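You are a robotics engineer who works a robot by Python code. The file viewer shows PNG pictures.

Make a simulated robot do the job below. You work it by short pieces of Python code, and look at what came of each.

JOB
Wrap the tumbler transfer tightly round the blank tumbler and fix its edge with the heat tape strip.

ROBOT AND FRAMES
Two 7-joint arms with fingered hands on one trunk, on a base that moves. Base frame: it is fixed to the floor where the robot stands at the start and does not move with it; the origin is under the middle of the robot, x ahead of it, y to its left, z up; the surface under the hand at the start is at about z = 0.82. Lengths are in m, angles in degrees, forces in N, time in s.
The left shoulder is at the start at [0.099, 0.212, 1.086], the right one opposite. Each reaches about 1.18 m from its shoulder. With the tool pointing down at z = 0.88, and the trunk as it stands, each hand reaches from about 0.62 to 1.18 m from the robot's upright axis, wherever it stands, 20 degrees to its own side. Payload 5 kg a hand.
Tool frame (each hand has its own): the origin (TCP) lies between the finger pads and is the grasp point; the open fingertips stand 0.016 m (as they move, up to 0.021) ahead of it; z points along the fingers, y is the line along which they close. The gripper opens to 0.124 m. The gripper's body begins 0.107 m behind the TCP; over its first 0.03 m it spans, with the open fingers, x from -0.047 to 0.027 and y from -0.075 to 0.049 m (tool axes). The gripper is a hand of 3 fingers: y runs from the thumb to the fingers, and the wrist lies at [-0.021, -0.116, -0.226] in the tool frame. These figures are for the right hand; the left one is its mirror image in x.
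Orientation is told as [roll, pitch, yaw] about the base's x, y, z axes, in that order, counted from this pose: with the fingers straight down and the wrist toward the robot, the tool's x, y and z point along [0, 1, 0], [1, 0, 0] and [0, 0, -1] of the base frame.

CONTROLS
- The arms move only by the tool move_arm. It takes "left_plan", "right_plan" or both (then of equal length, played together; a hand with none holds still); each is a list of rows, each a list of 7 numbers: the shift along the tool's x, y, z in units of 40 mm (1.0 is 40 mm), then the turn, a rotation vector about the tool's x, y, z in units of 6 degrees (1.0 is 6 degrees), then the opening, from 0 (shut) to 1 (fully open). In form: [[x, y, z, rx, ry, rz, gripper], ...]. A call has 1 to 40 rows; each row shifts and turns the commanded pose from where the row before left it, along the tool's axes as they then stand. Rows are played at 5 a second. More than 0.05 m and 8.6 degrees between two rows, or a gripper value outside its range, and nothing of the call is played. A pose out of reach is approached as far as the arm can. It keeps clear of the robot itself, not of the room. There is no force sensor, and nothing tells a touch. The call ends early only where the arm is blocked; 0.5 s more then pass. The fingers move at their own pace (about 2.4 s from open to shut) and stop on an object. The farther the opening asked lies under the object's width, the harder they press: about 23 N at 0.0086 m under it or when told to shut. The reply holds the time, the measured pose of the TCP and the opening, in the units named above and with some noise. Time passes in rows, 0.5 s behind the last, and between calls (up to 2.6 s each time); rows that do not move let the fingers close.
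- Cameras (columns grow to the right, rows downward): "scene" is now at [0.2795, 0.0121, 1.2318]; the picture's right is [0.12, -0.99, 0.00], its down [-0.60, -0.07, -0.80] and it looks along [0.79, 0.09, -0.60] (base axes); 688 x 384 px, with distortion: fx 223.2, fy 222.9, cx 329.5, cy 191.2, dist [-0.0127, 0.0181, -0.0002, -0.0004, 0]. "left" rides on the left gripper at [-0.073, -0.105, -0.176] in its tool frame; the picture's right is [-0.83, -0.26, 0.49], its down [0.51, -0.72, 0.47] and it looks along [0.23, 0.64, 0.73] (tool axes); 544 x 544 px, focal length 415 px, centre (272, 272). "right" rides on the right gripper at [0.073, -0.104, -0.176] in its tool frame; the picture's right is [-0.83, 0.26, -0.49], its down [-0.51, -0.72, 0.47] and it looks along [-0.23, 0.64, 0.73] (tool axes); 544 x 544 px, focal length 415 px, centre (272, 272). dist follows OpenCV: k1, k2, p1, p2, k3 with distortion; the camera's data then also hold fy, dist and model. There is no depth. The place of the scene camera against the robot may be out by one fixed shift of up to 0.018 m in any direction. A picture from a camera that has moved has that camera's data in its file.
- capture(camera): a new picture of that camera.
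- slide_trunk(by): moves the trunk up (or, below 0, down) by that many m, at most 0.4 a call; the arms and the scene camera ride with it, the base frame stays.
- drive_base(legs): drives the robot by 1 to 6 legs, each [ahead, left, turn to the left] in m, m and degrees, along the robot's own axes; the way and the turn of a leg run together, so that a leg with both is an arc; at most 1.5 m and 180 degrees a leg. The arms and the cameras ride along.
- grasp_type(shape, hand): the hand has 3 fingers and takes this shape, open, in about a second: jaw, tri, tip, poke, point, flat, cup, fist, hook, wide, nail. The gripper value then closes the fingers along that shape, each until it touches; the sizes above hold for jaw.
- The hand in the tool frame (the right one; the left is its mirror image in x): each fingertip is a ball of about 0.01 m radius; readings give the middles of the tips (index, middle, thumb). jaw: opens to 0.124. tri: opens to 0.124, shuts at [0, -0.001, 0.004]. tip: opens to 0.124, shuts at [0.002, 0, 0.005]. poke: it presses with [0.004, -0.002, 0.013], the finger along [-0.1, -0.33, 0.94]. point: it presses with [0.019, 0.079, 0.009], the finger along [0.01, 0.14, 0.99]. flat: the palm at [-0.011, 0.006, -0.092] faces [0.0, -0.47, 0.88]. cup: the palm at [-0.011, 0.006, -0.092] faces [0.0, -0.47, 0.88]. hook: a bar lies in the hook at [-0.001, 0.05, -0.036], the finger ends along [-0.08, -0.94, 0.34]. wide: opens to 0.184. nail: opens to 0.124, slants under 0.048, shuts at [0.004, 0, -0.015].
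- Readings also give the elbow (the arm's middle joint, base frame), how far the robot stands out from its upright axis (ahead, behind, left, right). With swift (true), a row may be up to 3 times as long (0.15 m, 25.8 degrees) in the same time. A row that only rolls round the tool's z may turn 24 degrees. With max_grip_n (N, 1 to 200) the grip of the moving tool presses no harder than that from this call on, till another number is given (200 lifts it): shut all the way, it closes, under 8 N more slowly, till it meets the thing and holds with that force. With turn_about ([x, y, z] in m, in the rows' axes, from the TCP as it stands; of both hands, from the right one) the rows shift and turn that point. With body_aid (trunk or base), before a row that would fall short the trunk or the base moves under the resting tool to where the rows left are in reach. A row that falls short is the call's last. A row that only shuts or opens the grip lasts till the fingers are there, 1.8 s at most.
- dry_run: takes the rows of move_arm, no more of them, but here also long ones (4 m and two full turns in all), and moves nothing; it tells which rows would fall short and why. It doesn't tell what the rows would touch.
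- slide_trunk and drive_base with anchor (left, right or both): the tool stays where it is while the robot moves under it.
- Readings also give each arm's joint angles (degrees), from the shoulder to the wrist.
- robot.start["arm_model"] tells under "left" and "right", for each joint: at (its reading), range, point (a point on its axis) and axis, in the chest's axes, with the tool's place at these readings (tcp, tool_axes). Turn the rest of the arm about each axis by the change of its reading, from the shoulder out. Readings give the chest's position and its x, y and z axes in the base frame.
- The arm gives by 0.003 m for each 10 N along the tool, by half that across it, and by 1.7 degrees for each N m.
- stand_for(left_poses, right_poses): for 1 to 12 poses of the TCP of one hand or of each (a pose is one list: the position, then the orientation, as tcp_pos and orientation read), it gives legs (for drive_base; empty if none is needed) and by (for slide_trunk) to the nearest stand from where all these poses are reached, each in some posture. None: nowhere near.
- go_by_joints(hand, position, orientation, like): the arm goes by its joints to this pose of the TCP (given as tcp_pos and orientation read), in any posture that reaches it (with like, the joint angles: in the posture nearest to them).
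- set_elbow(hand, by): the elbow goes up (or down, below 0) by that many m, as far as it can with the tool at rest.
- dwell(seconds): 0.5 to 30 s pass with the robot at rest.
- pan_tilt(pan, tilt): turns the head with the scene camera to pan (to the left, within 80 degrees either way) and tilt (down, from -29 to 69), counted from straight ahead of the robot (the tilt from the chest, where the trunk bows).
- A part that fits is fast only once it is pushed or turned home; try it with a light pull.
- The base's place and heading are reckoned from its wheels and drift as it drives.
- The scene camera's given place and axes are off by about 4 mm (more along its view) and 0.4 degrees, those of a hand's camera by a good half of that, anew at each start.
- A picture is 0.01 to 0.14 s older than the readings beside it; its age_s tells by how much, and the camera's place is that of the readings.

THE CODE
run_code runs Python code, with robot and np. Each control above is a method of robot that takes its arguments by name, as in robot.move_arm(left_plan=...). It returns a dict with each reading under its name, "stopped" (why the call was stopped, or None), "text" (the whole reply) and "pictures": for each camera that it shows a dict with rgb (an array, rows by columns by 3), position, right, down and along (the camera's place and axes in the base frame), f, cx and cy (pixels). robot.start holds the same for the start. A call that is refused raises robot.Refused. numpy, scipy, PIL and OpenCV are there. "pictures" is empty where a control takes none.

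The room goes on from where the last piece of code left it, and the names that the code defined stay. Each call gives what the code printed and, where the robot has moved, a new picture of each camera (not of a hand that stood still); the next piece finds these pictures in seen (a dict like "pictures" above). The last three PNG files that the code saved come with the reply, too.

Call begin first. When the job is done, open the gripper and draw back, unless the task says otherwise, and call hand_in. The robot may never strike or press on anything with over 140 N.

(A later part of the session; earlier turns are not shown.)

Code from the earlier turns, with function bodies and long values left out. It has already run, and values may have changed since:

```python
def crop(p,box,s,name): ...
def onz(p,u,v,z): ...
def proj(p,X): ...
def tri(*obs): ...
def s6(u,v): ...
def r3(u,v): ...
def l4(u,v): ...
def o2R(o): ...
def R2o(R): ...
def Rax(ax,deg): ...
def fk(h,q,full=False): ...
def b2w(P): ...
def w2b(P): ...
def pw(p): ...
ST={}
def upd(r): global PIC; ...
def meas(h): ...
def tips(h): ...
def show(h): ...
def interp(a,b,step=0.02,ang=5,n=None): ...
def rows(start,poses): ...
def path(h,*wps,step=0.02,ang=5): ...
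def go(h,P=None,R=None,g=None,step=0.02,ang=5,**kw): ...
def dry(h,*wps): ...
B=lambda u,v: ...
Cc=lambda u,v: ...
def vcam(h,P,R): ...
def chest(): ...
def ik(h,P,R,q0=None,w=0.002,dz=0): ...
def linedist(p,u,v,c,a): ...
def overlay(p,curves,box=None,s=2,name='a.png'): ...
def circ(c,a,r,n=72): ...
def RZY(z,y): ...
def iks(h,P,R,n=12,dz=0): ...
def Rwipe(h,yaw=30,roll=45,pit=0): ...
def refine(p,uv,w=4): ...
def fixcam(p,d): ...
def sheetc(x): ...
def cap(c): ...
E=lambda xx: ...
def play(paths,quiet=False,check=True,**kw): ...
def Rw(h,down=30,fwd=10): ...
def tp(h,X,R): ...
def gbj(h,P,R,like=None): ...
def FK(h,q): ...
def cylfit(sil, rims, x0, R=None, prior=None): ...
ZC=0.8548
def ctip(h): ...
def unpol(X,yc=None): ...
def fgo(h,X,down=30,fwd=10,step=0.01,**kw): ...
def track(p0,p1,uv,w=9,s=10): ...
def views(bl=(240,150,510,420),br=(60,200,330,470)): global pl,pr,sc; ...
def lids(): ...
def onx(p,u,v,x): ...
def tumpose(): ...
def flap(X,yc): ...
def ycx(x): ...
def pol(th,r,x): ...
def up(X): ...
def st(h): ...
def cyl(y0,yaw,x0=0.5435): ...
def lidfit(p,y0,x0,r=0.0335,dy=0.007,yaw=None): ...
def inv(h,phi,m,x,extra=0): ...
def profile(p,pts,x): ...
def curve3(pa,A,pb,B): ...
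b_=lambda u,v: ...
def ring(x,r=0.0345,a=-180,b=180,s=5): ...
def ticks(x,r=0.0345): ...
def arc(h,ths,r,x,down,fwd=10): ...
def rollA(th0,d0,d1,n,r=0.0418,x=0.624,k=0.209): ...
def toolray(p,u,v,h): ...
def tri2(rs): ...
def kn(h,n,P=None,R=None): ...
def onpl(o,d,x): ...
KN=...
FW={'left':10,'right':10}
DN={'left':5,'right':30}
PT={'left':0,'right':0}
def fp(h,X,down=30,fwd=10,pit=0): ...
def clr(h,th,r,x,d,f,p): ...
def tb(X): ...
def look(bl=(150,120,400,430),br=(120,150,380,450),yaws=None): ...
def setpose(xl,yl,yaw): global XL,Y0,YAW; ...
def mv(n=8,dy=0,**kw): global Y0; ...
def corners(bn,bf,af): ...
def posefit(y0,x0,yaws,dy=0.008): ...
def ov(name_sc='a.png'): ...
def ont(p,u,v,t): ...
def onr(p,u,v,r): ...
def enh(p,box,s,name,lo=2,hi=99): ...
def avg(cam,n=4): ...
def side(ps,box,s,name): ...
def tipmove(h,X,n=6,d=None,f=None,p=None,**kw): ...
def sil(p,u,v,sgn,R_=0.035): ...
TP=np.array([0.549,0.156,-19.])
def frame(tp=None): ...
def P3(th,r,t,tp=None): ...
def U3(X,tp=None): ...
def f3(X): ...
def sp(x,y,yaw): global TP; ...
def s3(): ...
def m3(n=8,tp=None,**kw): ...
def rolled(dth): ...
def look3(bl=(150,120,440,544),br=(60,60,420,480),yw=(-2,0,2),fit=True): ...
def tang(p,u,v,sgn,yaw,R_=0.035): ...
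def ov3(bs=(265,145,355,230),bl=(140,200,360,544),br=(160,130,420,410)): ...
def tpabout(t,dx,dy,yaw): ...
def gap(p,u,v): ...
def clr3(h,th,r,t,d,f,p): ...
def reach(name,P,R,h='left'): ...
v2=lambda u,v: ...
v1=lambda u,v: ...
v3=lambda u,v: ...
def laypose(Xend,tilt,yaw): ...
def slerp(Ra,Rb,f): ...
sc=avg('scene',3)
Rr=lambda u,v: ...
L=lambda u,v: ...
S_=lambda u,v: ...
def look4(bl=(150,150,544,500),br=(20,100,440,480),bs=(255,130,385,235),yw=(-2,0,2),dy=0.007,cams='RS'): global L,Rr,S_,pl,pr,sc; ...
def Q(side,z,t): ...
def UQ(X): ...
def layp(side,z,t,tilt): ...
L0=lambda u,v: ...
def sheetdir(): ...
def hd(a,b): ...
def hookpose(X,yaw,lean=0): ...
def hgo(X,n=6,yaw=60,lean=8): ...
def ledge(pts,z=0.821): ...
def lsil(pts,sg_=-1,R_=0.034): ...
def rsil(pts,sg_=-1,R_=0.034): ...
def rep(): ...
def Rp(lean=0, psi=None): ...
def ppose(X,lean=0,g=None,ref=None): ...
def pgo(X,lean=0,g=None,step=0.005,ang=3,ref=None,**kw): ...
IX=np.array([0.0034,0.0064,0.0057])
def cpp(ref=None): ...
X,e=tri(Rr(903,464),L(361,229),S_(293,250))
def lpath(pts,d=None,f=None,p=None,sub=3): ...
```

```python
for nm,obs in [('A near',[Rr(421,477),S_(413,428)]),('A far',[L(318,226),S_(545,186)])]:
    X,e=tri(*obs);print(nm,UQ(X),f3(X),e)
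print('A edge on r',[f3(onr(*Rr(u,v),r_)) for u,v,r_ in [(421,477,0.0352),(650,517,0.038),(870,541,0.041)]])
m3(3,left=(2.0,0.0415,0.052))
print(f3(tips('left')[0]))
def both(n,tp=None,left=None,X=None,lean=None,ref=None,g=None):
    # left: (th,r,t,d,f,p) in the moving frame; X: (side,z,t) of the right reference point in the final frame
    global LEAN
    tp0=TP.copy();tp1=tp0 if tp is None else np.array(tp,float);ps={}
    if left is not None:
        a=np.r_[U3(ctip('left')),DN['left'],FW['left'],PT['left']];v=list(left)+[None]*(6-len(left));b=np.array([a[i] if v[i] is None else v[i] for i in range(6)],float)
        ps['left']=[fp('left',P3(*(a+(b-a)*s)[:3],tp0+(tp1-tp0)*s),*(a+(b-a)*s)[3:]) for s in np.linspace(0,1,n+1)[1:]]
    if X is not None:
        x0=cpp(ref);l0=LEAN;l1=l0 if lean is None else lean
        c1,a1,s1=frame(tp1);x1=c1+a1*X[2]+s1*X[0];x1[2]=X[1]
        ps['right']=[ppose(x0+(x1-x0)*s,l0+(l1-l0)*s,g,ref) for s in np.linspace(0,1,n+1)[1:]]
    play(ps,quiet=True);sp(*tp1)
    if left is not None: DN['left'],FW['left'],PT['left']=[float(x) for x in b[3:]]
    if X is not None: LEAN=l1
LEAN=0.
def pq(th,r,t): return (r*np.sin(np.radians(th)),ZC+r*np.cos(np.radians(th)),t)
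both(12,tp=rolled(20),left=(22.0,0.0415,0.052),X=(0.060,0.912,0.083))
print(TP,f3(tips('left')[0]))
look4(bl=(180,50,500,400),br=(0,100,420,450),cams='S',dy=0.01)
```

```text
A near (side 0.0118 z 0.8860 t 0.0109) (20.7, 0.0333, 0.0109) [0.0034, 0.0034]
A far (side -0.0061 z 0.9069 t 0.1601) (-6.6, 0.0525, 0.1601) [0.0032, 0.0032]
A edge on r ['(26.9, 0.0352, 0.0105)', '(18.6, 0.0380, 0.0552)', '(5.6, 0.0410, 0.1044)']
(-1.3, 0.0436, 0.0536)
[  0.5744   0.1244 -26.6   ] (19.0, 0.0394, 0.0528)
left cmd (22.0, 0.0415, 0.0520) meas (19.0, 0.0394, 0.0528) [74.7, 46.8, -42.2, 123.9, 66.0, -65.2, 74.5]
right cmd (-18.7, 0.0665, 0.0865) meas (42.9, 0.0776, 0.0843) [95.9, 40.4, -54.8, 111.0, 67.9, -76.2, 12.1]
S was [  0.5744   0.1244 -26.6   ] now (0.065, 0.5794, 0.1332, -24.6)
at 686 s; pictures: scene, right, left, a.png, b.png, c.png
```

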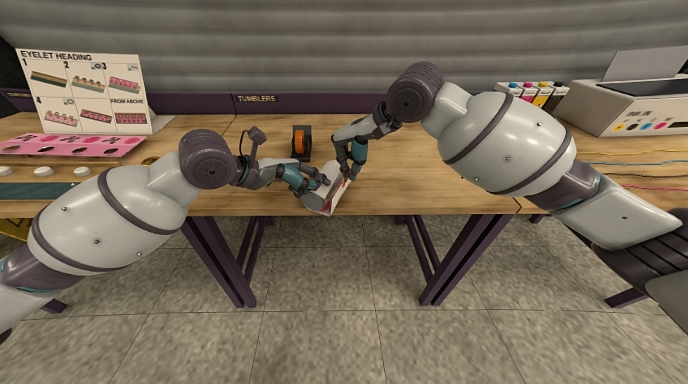

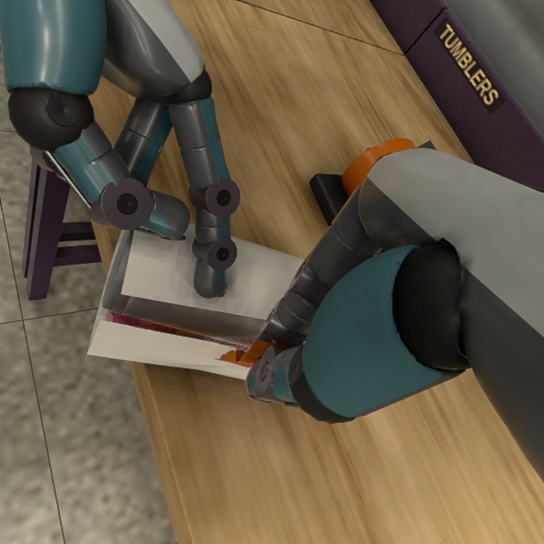

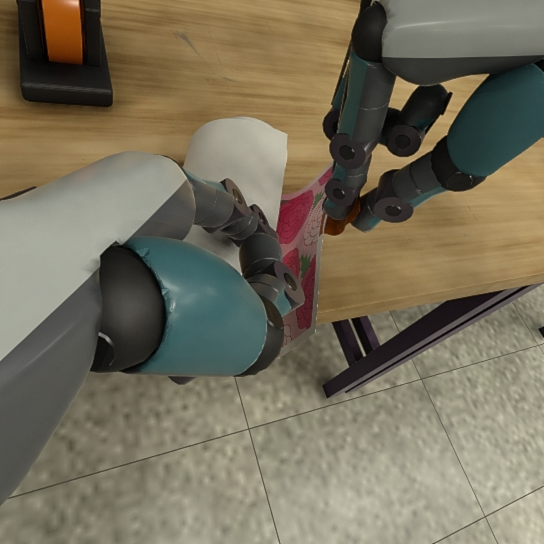

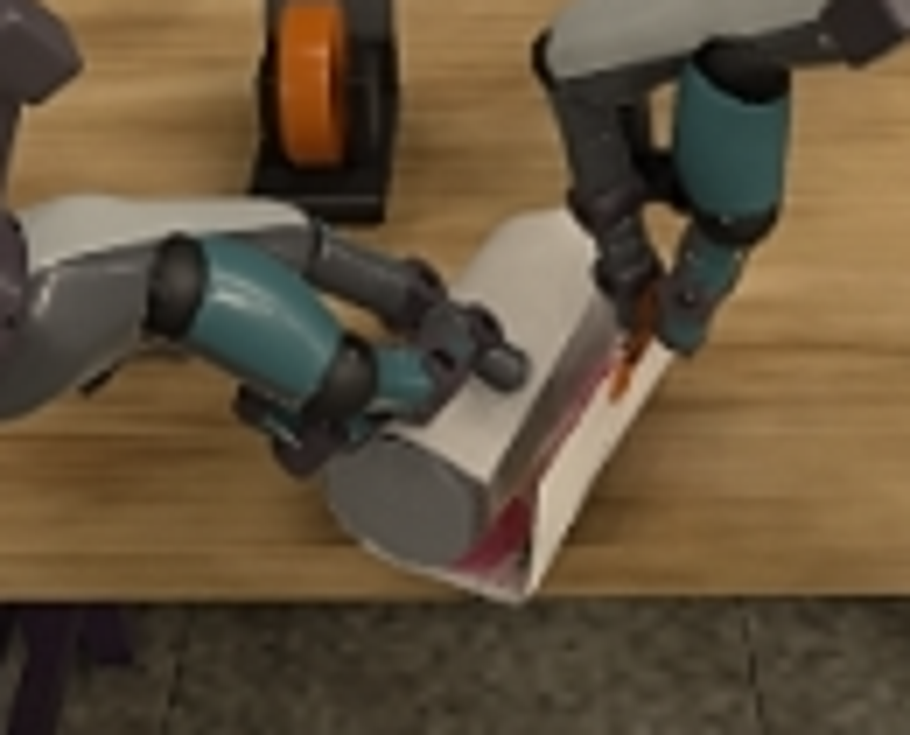

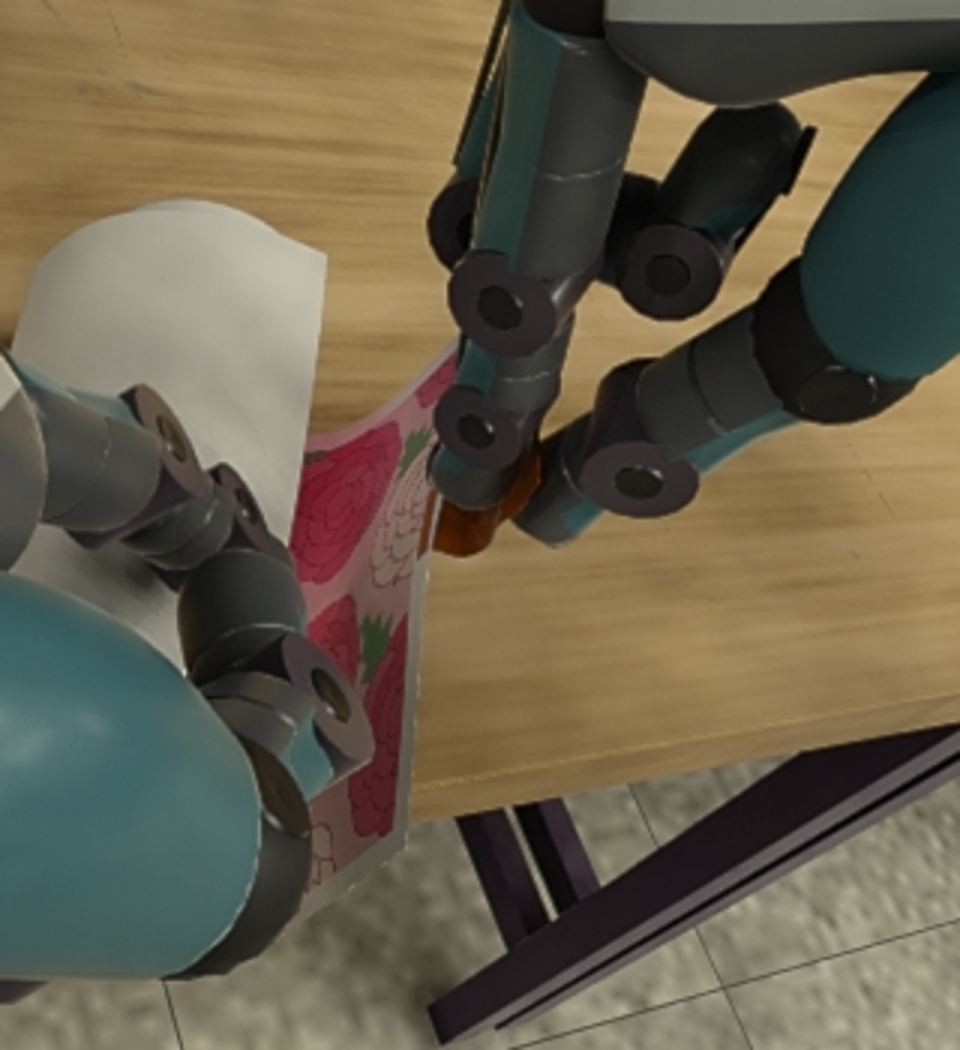

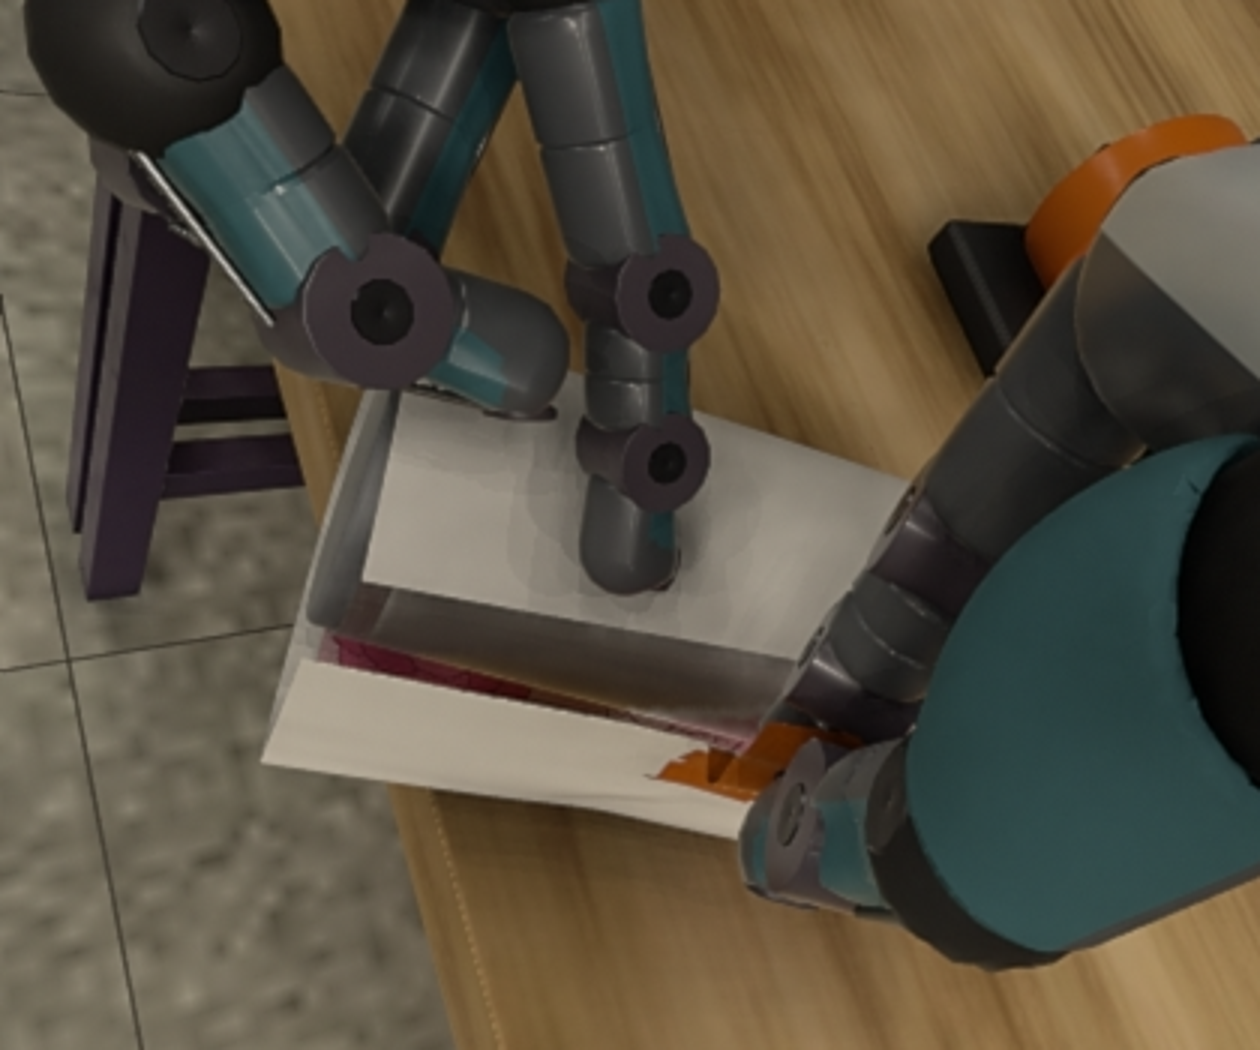

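```python
print('R left sil',rsil([(700,412),(908,476)],-1,0.0347),'R right sil',rsil([(350,634),(690,710)],1))
print('L left sil',lsil([(14,345),(28,295)],-1,0.0347))
print([ (lambda f:(round(f[2],3),f[0],f[1]))(lidfit(sc,0.131,0.578,dy=0.01,yaw=y_)) for y_ in (-26.6,)])
for nm,obs in [('A near',[Rr(363,580),S_(487,482)]),('A far',[L(327,254),S_(597,240)]),('B near',[Rr(299,658),L(406,849),S_(537,484)]),('crease',[Rr(261,762),S_(528,600)])]:
    X,e=tri(*obs);print(nm,UQ(X),f3(X),e)
print(UQ(tips('left')[0]),[UQ(x) for x in tips('right')])
```

```text
R left sil (-23.5, '(side -0.0108 z 0.8548 t 0.0701)', '(side -0.0140 z 0.8548 t 0.1282)') R right sil (-25.0, '(side -0.0086 z 0.8548 t 0.0107)', '(side -0.0109 z 0.8548 t 0.0898)')
L left sil (-22.9, '(side -0.0191 z 0.8548 t 0.1297)', '(side -0.0203 z 0.8548 t 0.1487)')
[(0.065, 0.5745, 0.1302)]
A near (side 0.0275 z 0.8771 t 0.0069) (51.0, 0.0354, 0.0069) [0.0006, 0.0006]
A far (side 0.0126 z 0.9035 t 0.1410) (14.5, 0.0503, 0.1410) [0.0052, 0.0052]
B near (side 0.0520 z 0.8933 t -0.0002) (53.5, 0.0647, -0.0002) [0.0017, 0.0016, 0.001]
crease (side 0.0475 z 0.8265 t 0.0016) (120.8, 0.0553, 0.0016) [0.0008, 0.0008]
(side 0.0128 z 0.8921 t 0.0528) ['(side 0.0528 z 0.9117 t 0.0843)', '(side 0.0659 z 0.9883 t 0.0981)', '(side 0.0703 z 0.9125 t 0.0833)']
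at 686 s; pictures: none, as the robot has not moved
```

```python
c_,a_,s_=frame();c2=c_-0.0085*s_;sp(c2[0],c2[1],-25.3);print(TP,f3(ctip('left')),f3(tips('left')[0]))
u=U3(ctip('left'))
both(6,left=(u[0]-1,0.0430,0.046),X=(0.055,0.926,0.083))
print(f3(tips('left')[0]),[UQ(x) for x in tips('right')])
look4(bl=(160,50,460,380),br=(50,180,420,450),cams='S',dy=0.01)
```

```text
[  0.5782   0.132  -25.3   ] (33.2, 0.0460, 0.0514) (31.1, 0.0435, 0.0523)
(28.4, 0.0432, 0.0495) ['(side 0.0489 z 0.9260 t 0.0841)', '(side 0.0621 z 1.0026 t 0.0979)', '(side 0.0665 z 0.9268 t 0.0831)']
left cmd (32.2, 0.0430, 0.0460) meas (28.4, 0.0432, 0.0495) [74.0, 47.5, -41.9, 124.3, 66.2, -64.7, 74.1]
right cmd (-18.9, 0.0813, 0.0865) meas (34.5, 0.0864, 0.0841) [97.6, 38.4, -54.7, 109.2, 69.0, -77.3, 11.0]
S was [  0.5782   0.132  -25.3   ] now (0.087, 0.5792, 0.1352, -23.3)
at 688 s; pictures: scene, right, left, a.png, b.png, c.png
```

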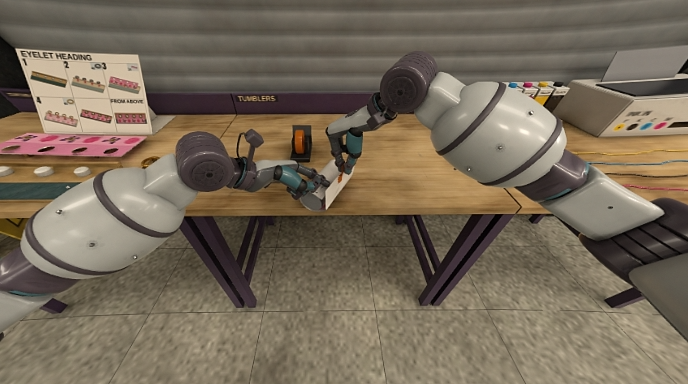

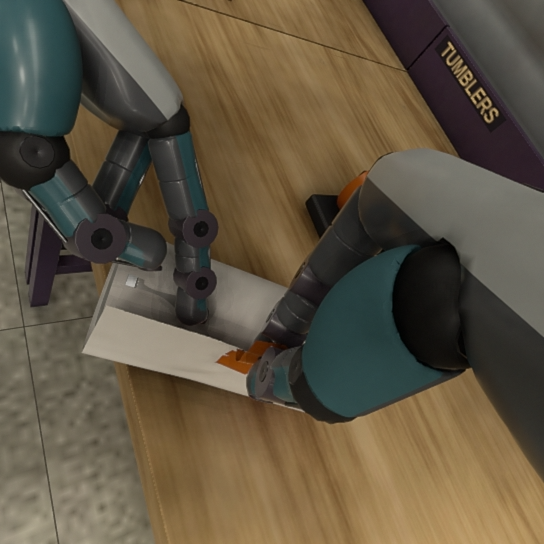

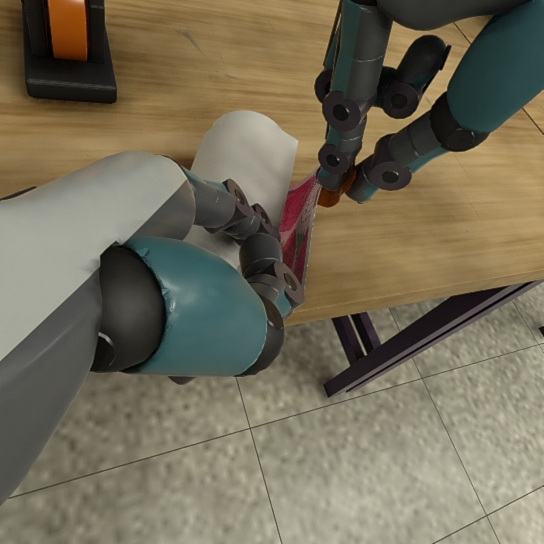

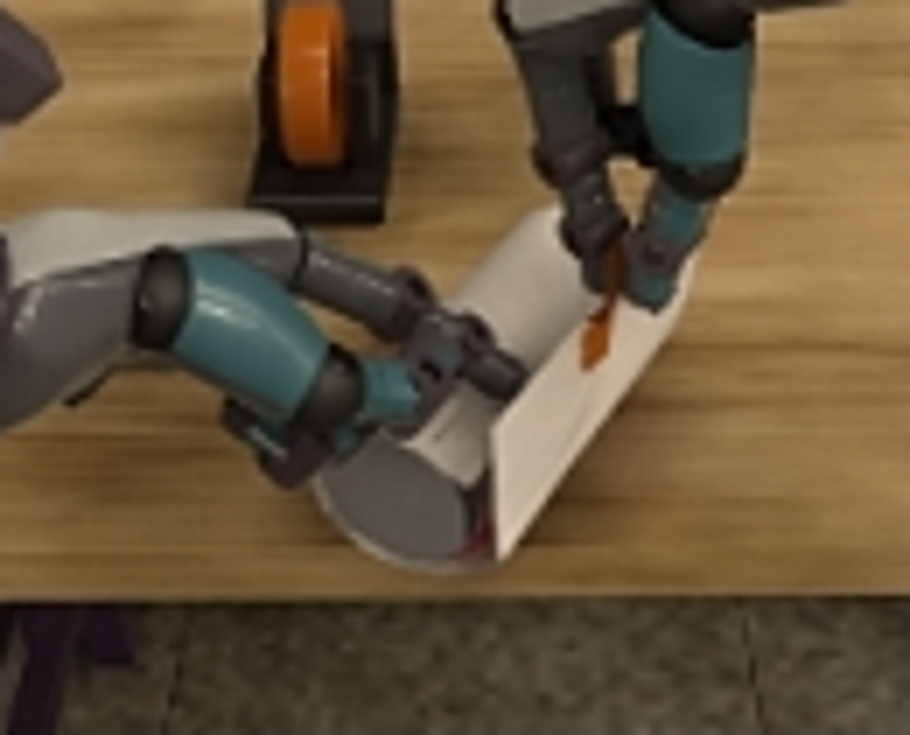

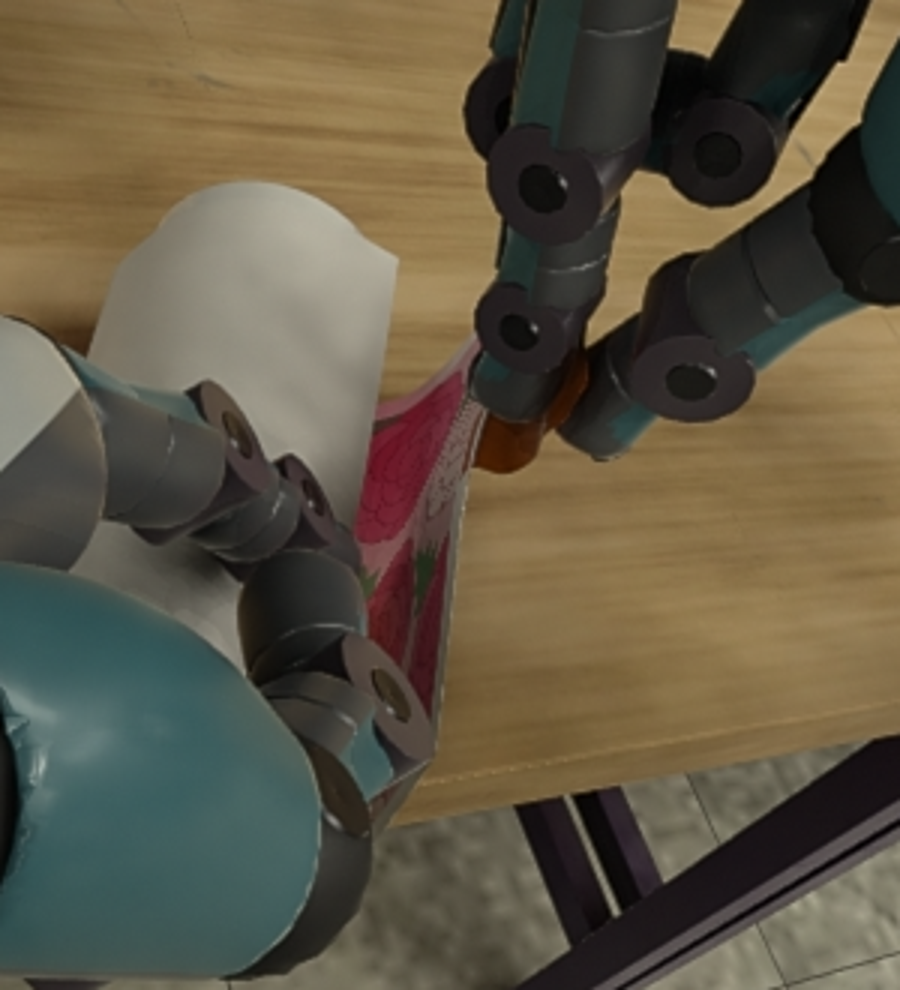

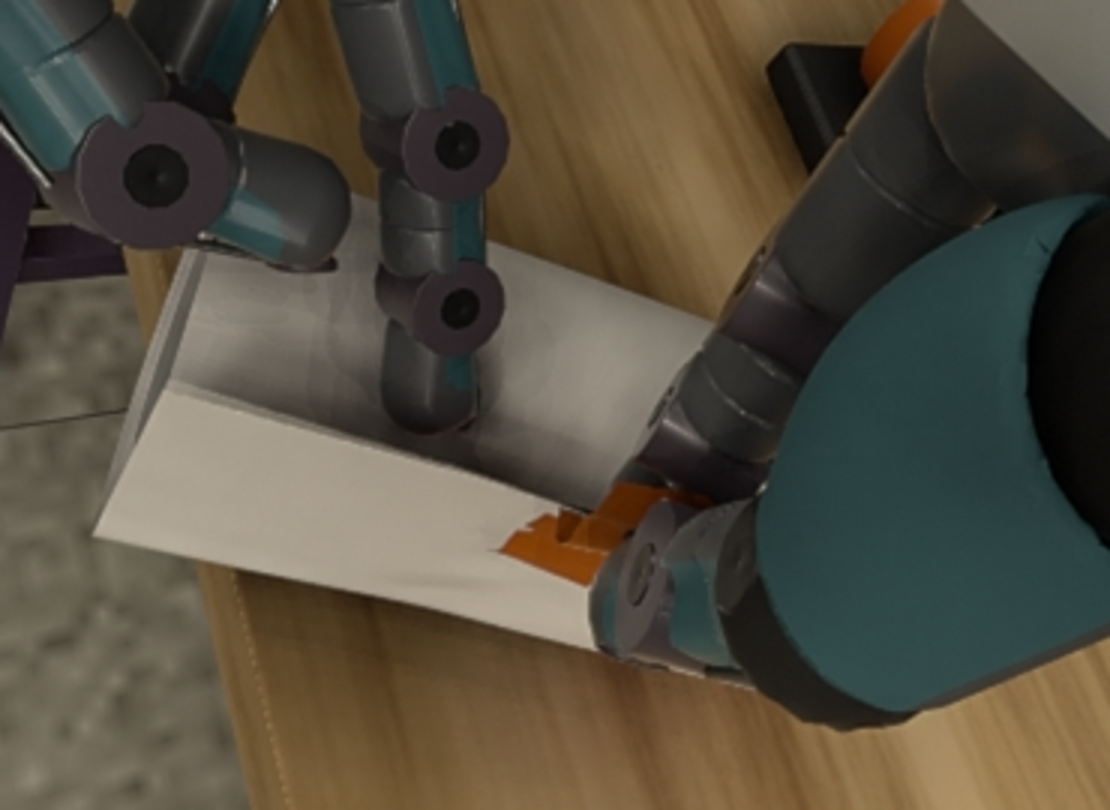

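```python
print('R left sil',rsil([(490,240),(710,320)],-1,0.0347))
print('L left sil',lsil([(90,355),(117,272)],-1,0.0347))
print('A far',[f3(ont(*L(399,260),t)) for t in (0.158,0.163,0.168)],UQ(ont(*L(399,260),0.163)),'B far',UQ(ont(*L(480,330),0.160)))
print('end top',f3(ont(*L(250,181),0.170)),f3(ont(*L(160,228),0.170)),f3(ont(*L(330,207),0.170)))
for nm,obs in [('A near',[S_(468,487)]),('B near',[Rr(168,385),L(432,760),S_(491,430)]),('crease',[Rr(96,533),S_(500,560)])]:
    if len(obs)>1:
        X,e=tri(*obs);print(nm,UQ(X),f3(X),e)
    else: print(nm,f3(ont(*obs[0],0.003)))
print([(n,f3(kn('left',n))) for n in KN])
crop(sc,(290,165,350,215),16,'a.png')
```

```text
R left sil (-27.7, '(side -0.0009 z 0.8548 t 0.0614)', '(side 0.0016 z 0.8548 t 0.1224)')
L left sil (-25.0, '(side -0.0049 z 0.8548 t 0.1235)', '(side -0.0050 z 0.8548 t 0.1566)')
A far ['(39.5, 0.0464, 0.1580)', '(43.5, 0.0443, 0.1630)', '(47.9, 0.0424, 0.1680)'] (side 0.0305 z 0.8869 t 0.1630) B far (side 0.0587 z 0.8766 t 0.1600)
end top (-20.5, 0.0365, 0.1700) (-72.1, 0.0336, 0.1700) (14.5, 0.0363, 0.1700)
A near (55.4, 0.0356, 0.0030)
B near (side 0.0427 z 0.9114 t -0.0013) (37.0, 0.0709, -0.0013) [0.0017, 0.0005, 0.0014]
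crease (side 0.0469 z 0.8472 t -0.0026) (99.2, 0.0475, -0.0026) [0.002, 0.002]
[('PIP', '(-19.6, 0.0501, -0.0088)'), ('DIP', '(-9.0, 0.0665, -0.0476)'), ('thumb', '(8.5, 0.0710, 0.0102)'), ('TJ', '(13.6, 0.0887, -0.0088)')]
at 688 s; pictures: a.png
```

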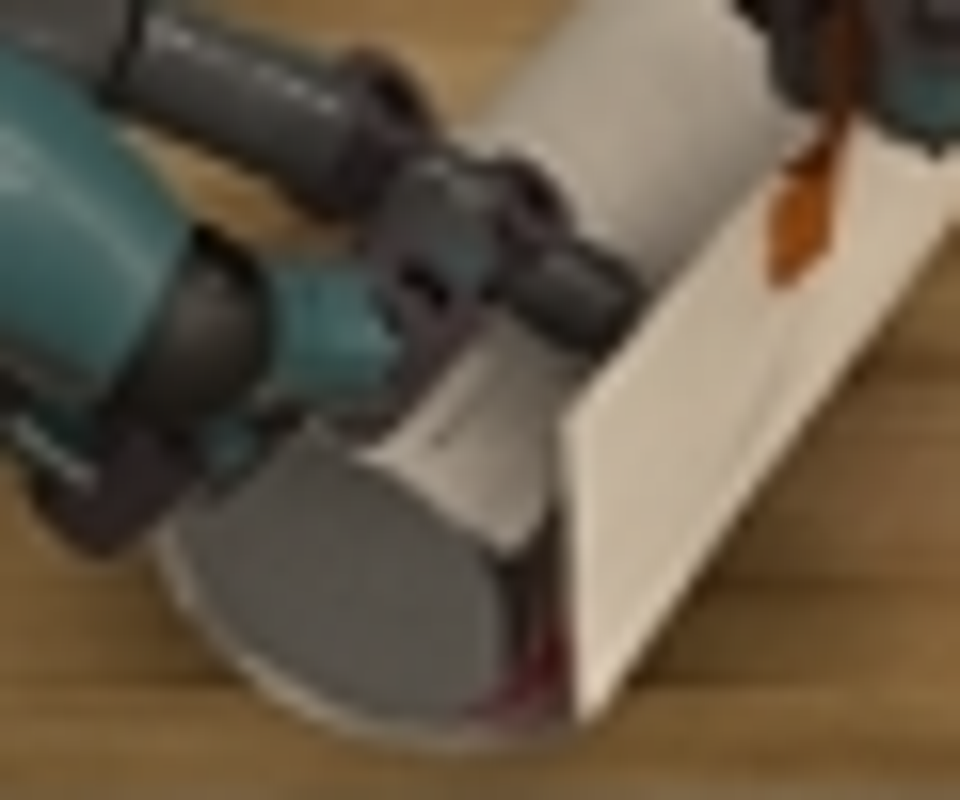

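```python
c_,a_,s_=frame();c2=c_-0.002*s_;sp(c2[0],c2[1],-25.3)
both(4,X=(0.030,0.922,0.083),ref=IX)
both(4,X=pq(19,0.054,0.083),ref=IX)
print(f3(tips('left')[0]),[f3(x) for x in tips('right')])
look4(bl=(160,50,460,380),br=(50,200,420,480),cams='',dy=0.01)
```

```text
(31.3, 0.0415, 0.0479) ['(21.2, 0.0548, 0.0834)', '(14.4, 0.1319, 0.0973)', '(35.8, 0.0639, 0.0824)']
left cmd (34.4, 0.0441, 0.0460) meas (31.3, 0.0415, 0.0479) [74.0, 47.5, -41.9, 124.3, 66.2, -64.9, 74.3]
right cmd (-43.9, 0.0793, 0.0861) meas (21.2, 0.0548, 0.0834) [97.2, 35.0, -56.2, 106.5, 66.2, -76.3, 11.4]
at 691 s; pictures: scene, right, left, a.png, b.png, c.png
```

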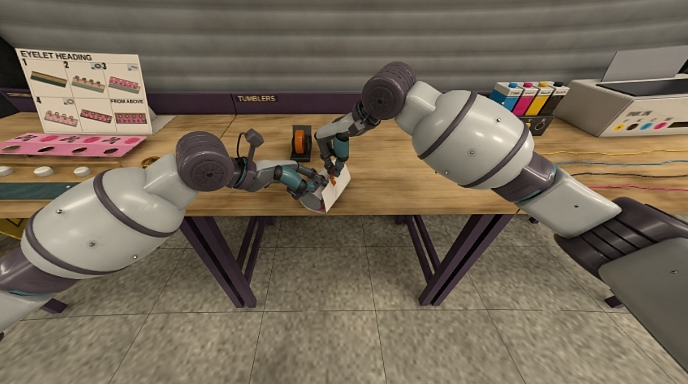

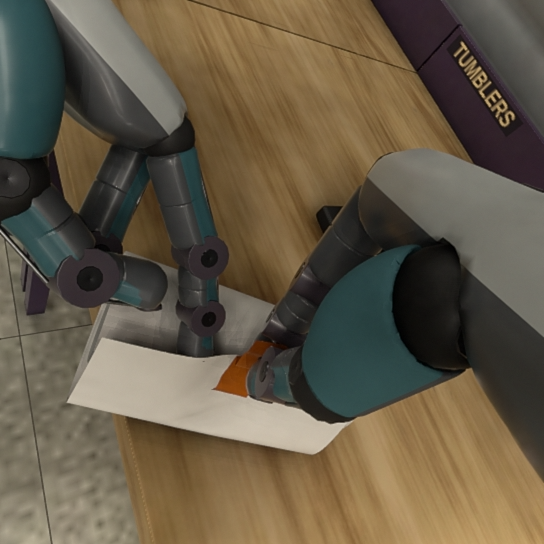

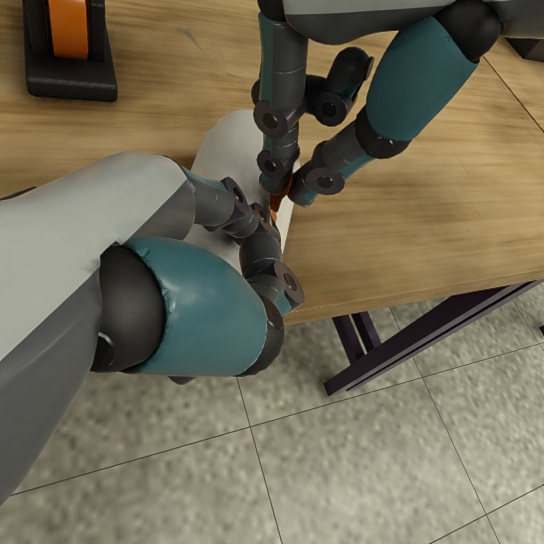

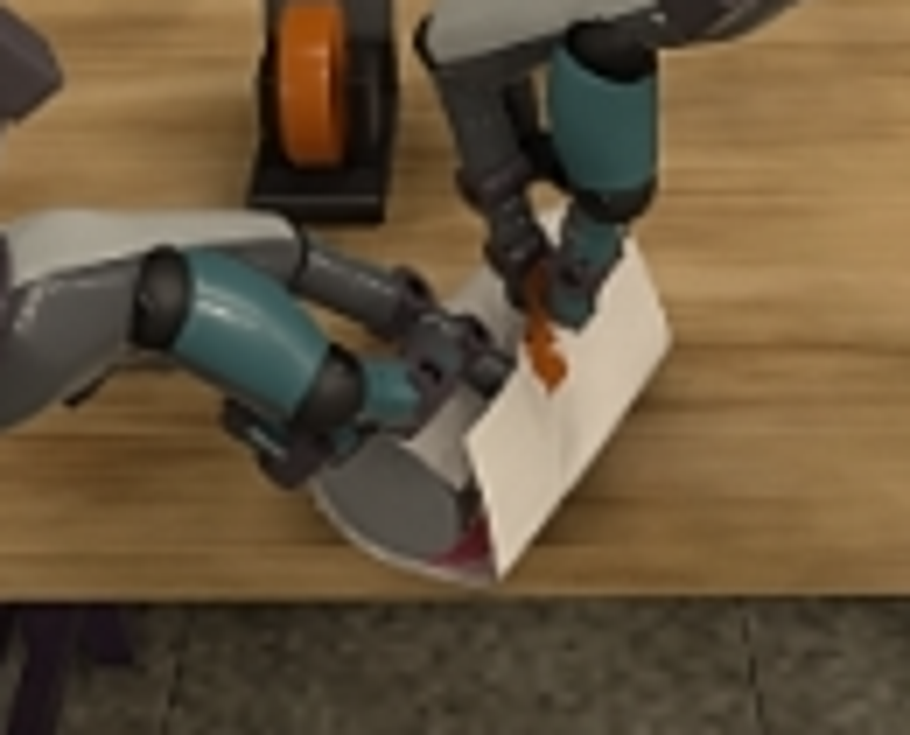

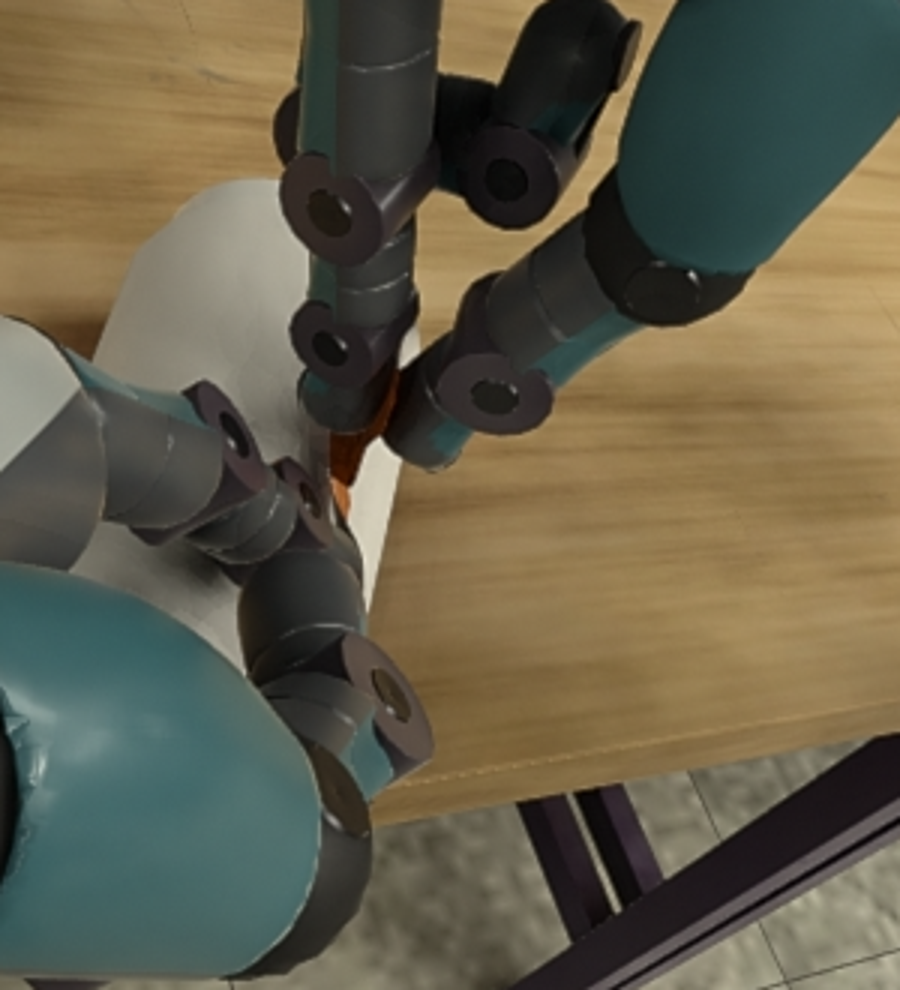

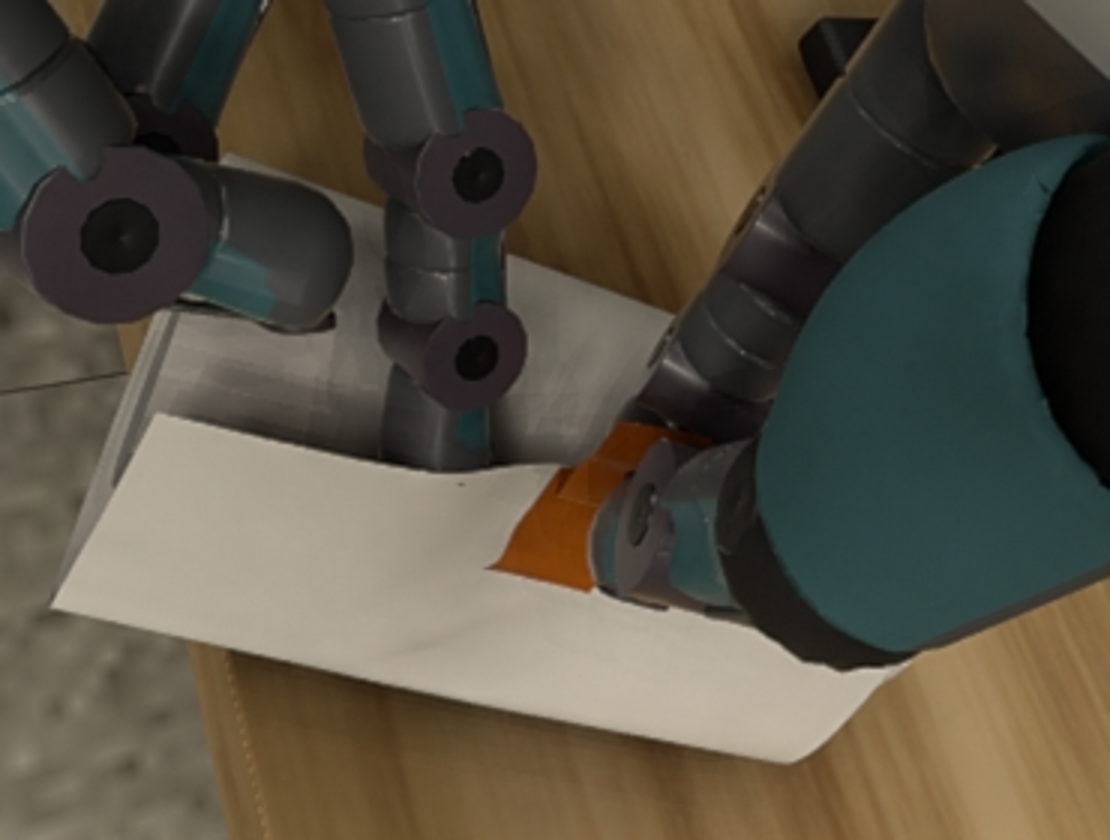

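```python
w=ppose(Q(*pq(20,0.050,0.083)),24,ref=IX);print(ik('right',w[0],w[1])[:3])
both(8,X=pq(20,0.050,0.083),ref=IX,lean=24)
print(f3(tips('left')[0]),[f3(x) for x in tips('right')],ST['right_joint angles'])
look4(bl=(160,50,400,300),br=(50,200,420,500),cams='S',dy=0.01)
```

```text
(array([107.,  25., -65.,  95.,  67., -96.,  11.]), np.float64(0.0), np.float64(0.0))
(32.3, 0.0420, 0.0488) ['(22.0, 0.0510, 0.0838)', '(0.2, 0.1228, 0.0982)', '(32.5, 0.0654, 0.0842)'] [107.7, 25.4, -66.0, 95.3, 68.1, -96.0, 11.2]
left cmd (34.4, 0.0441, 0.0460) meas (32.3, 0.0420, 0.0488) [74.1, 47.5, -41.9, 124.4, 66.2, -64.9, 74.3]
right cmd (-66.0, 0.0566, 0.0861) meas (22.0, 0.0510, 0.0838) [107.7, 25.4, -66.0, 95.3, 68.1, -96.0, 11.2]
S was [  0.579    0.1338 -25.3   ] now (0.094, 0.5805, 0.1254, -25.3)
at 694 s; pictures: scene, right, left, a.png, b.png, c.png
```

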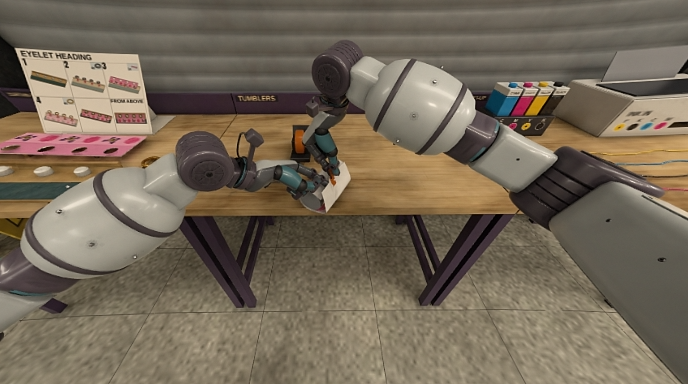

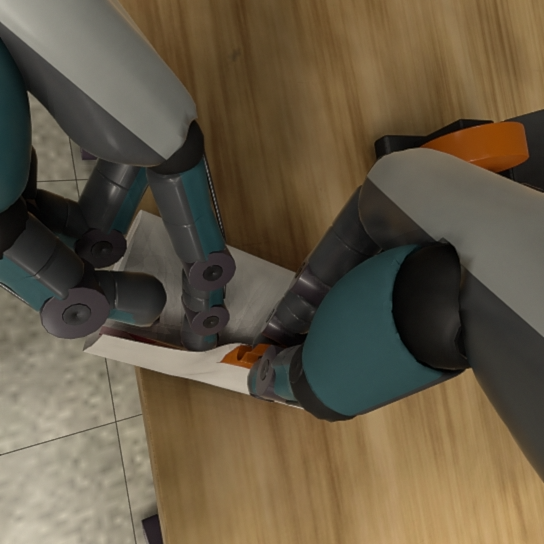

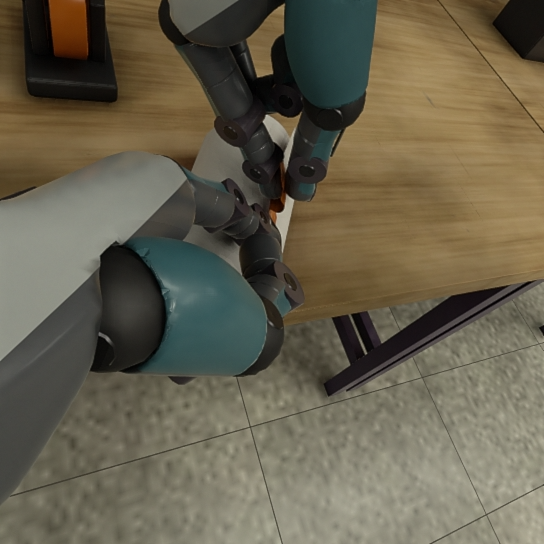

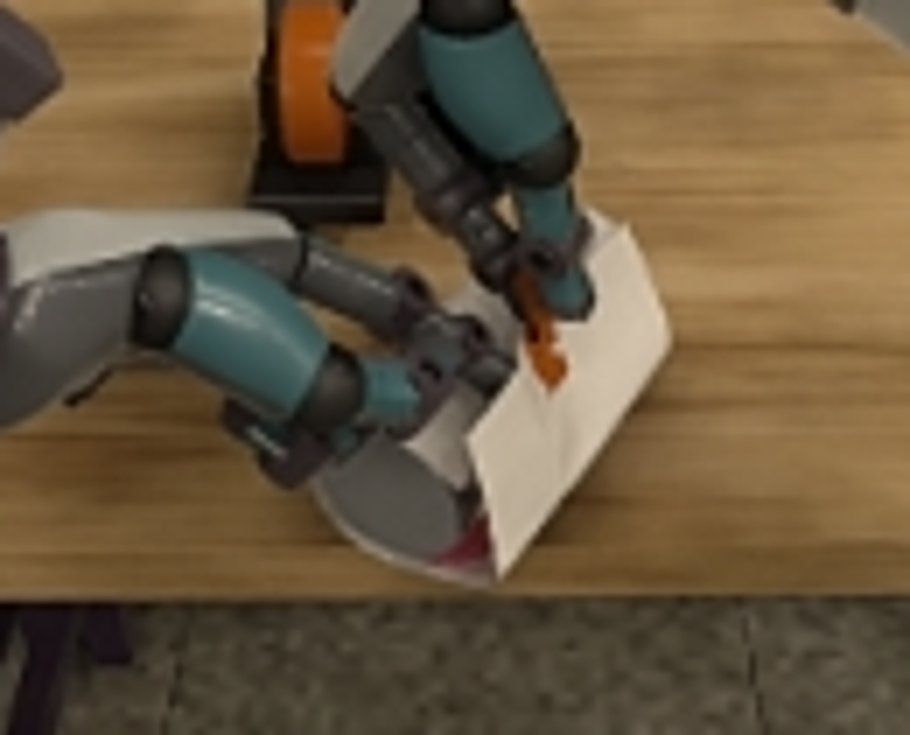

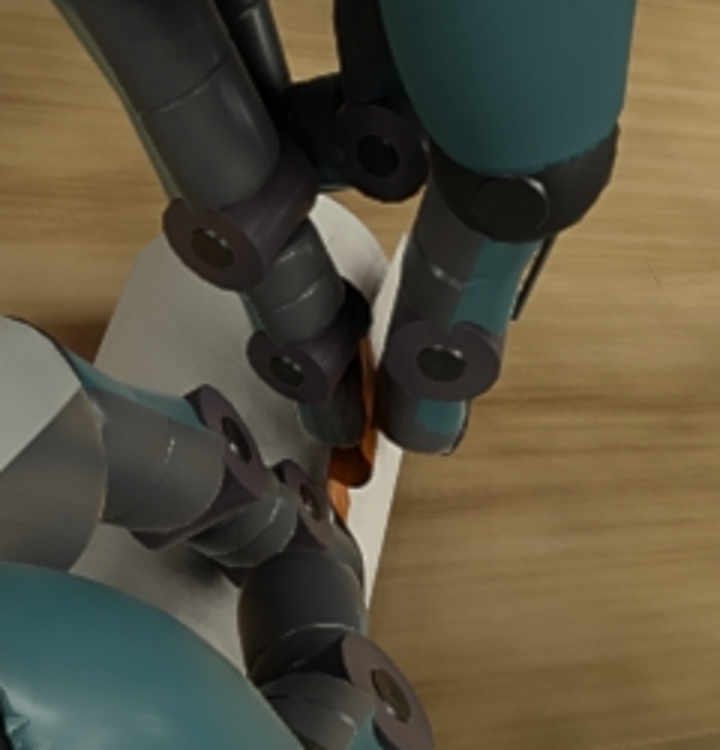

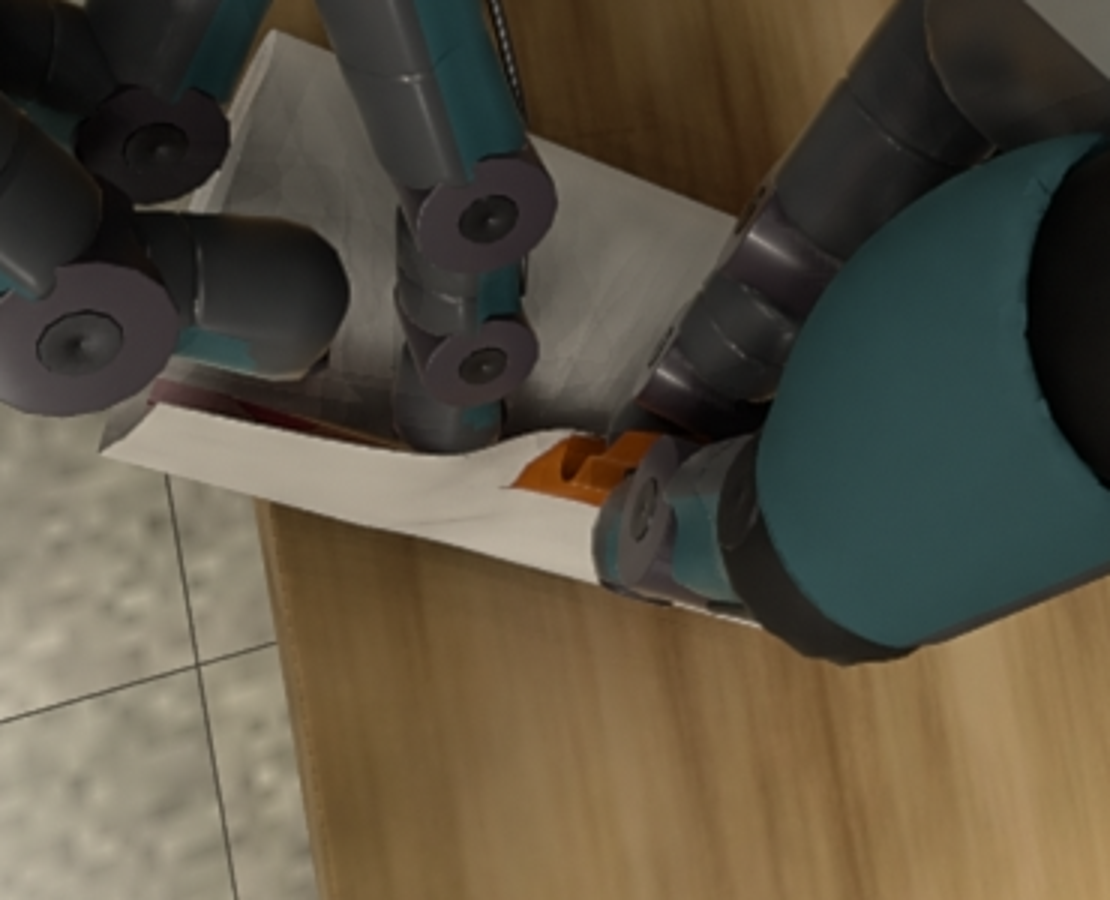

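```python
both(5,X=pq(18,0.0400,0.083),ref=IX)
print(f3(tips('left')[0]),[f3(x) for x in tips('right')],f3(cpp(IX)))
look4(bl=(160,50,400,300),br=(50,200,420,500),cams='',dy=0.01)
```

```text
(32.0, 0.0418, 0.0471) ['(20.1, 0.0438, 0.0828)', '(-1.6, 0.1156, 0.0979)', '(32.5, 0.0562, 0.0826)'] (18.0, 0.0400, 0.0830)
left cmd (34.4, 0.0441, 0.0460) meas (32.0, 0.0418, 0.0471) [74.1, 47.5, -41.9, 124.3, 66.3, -65.0, 74.4]
right cmd (-76.0, 0.0582, 0.0861) meas (20.1, 0.0438, 0.0828) [107.2, 25.1, -66.2, 94.9, 67.5, -95.5, 11.1]
at 695 s; pictures: scene, right, a.png, b.png, c.png
```

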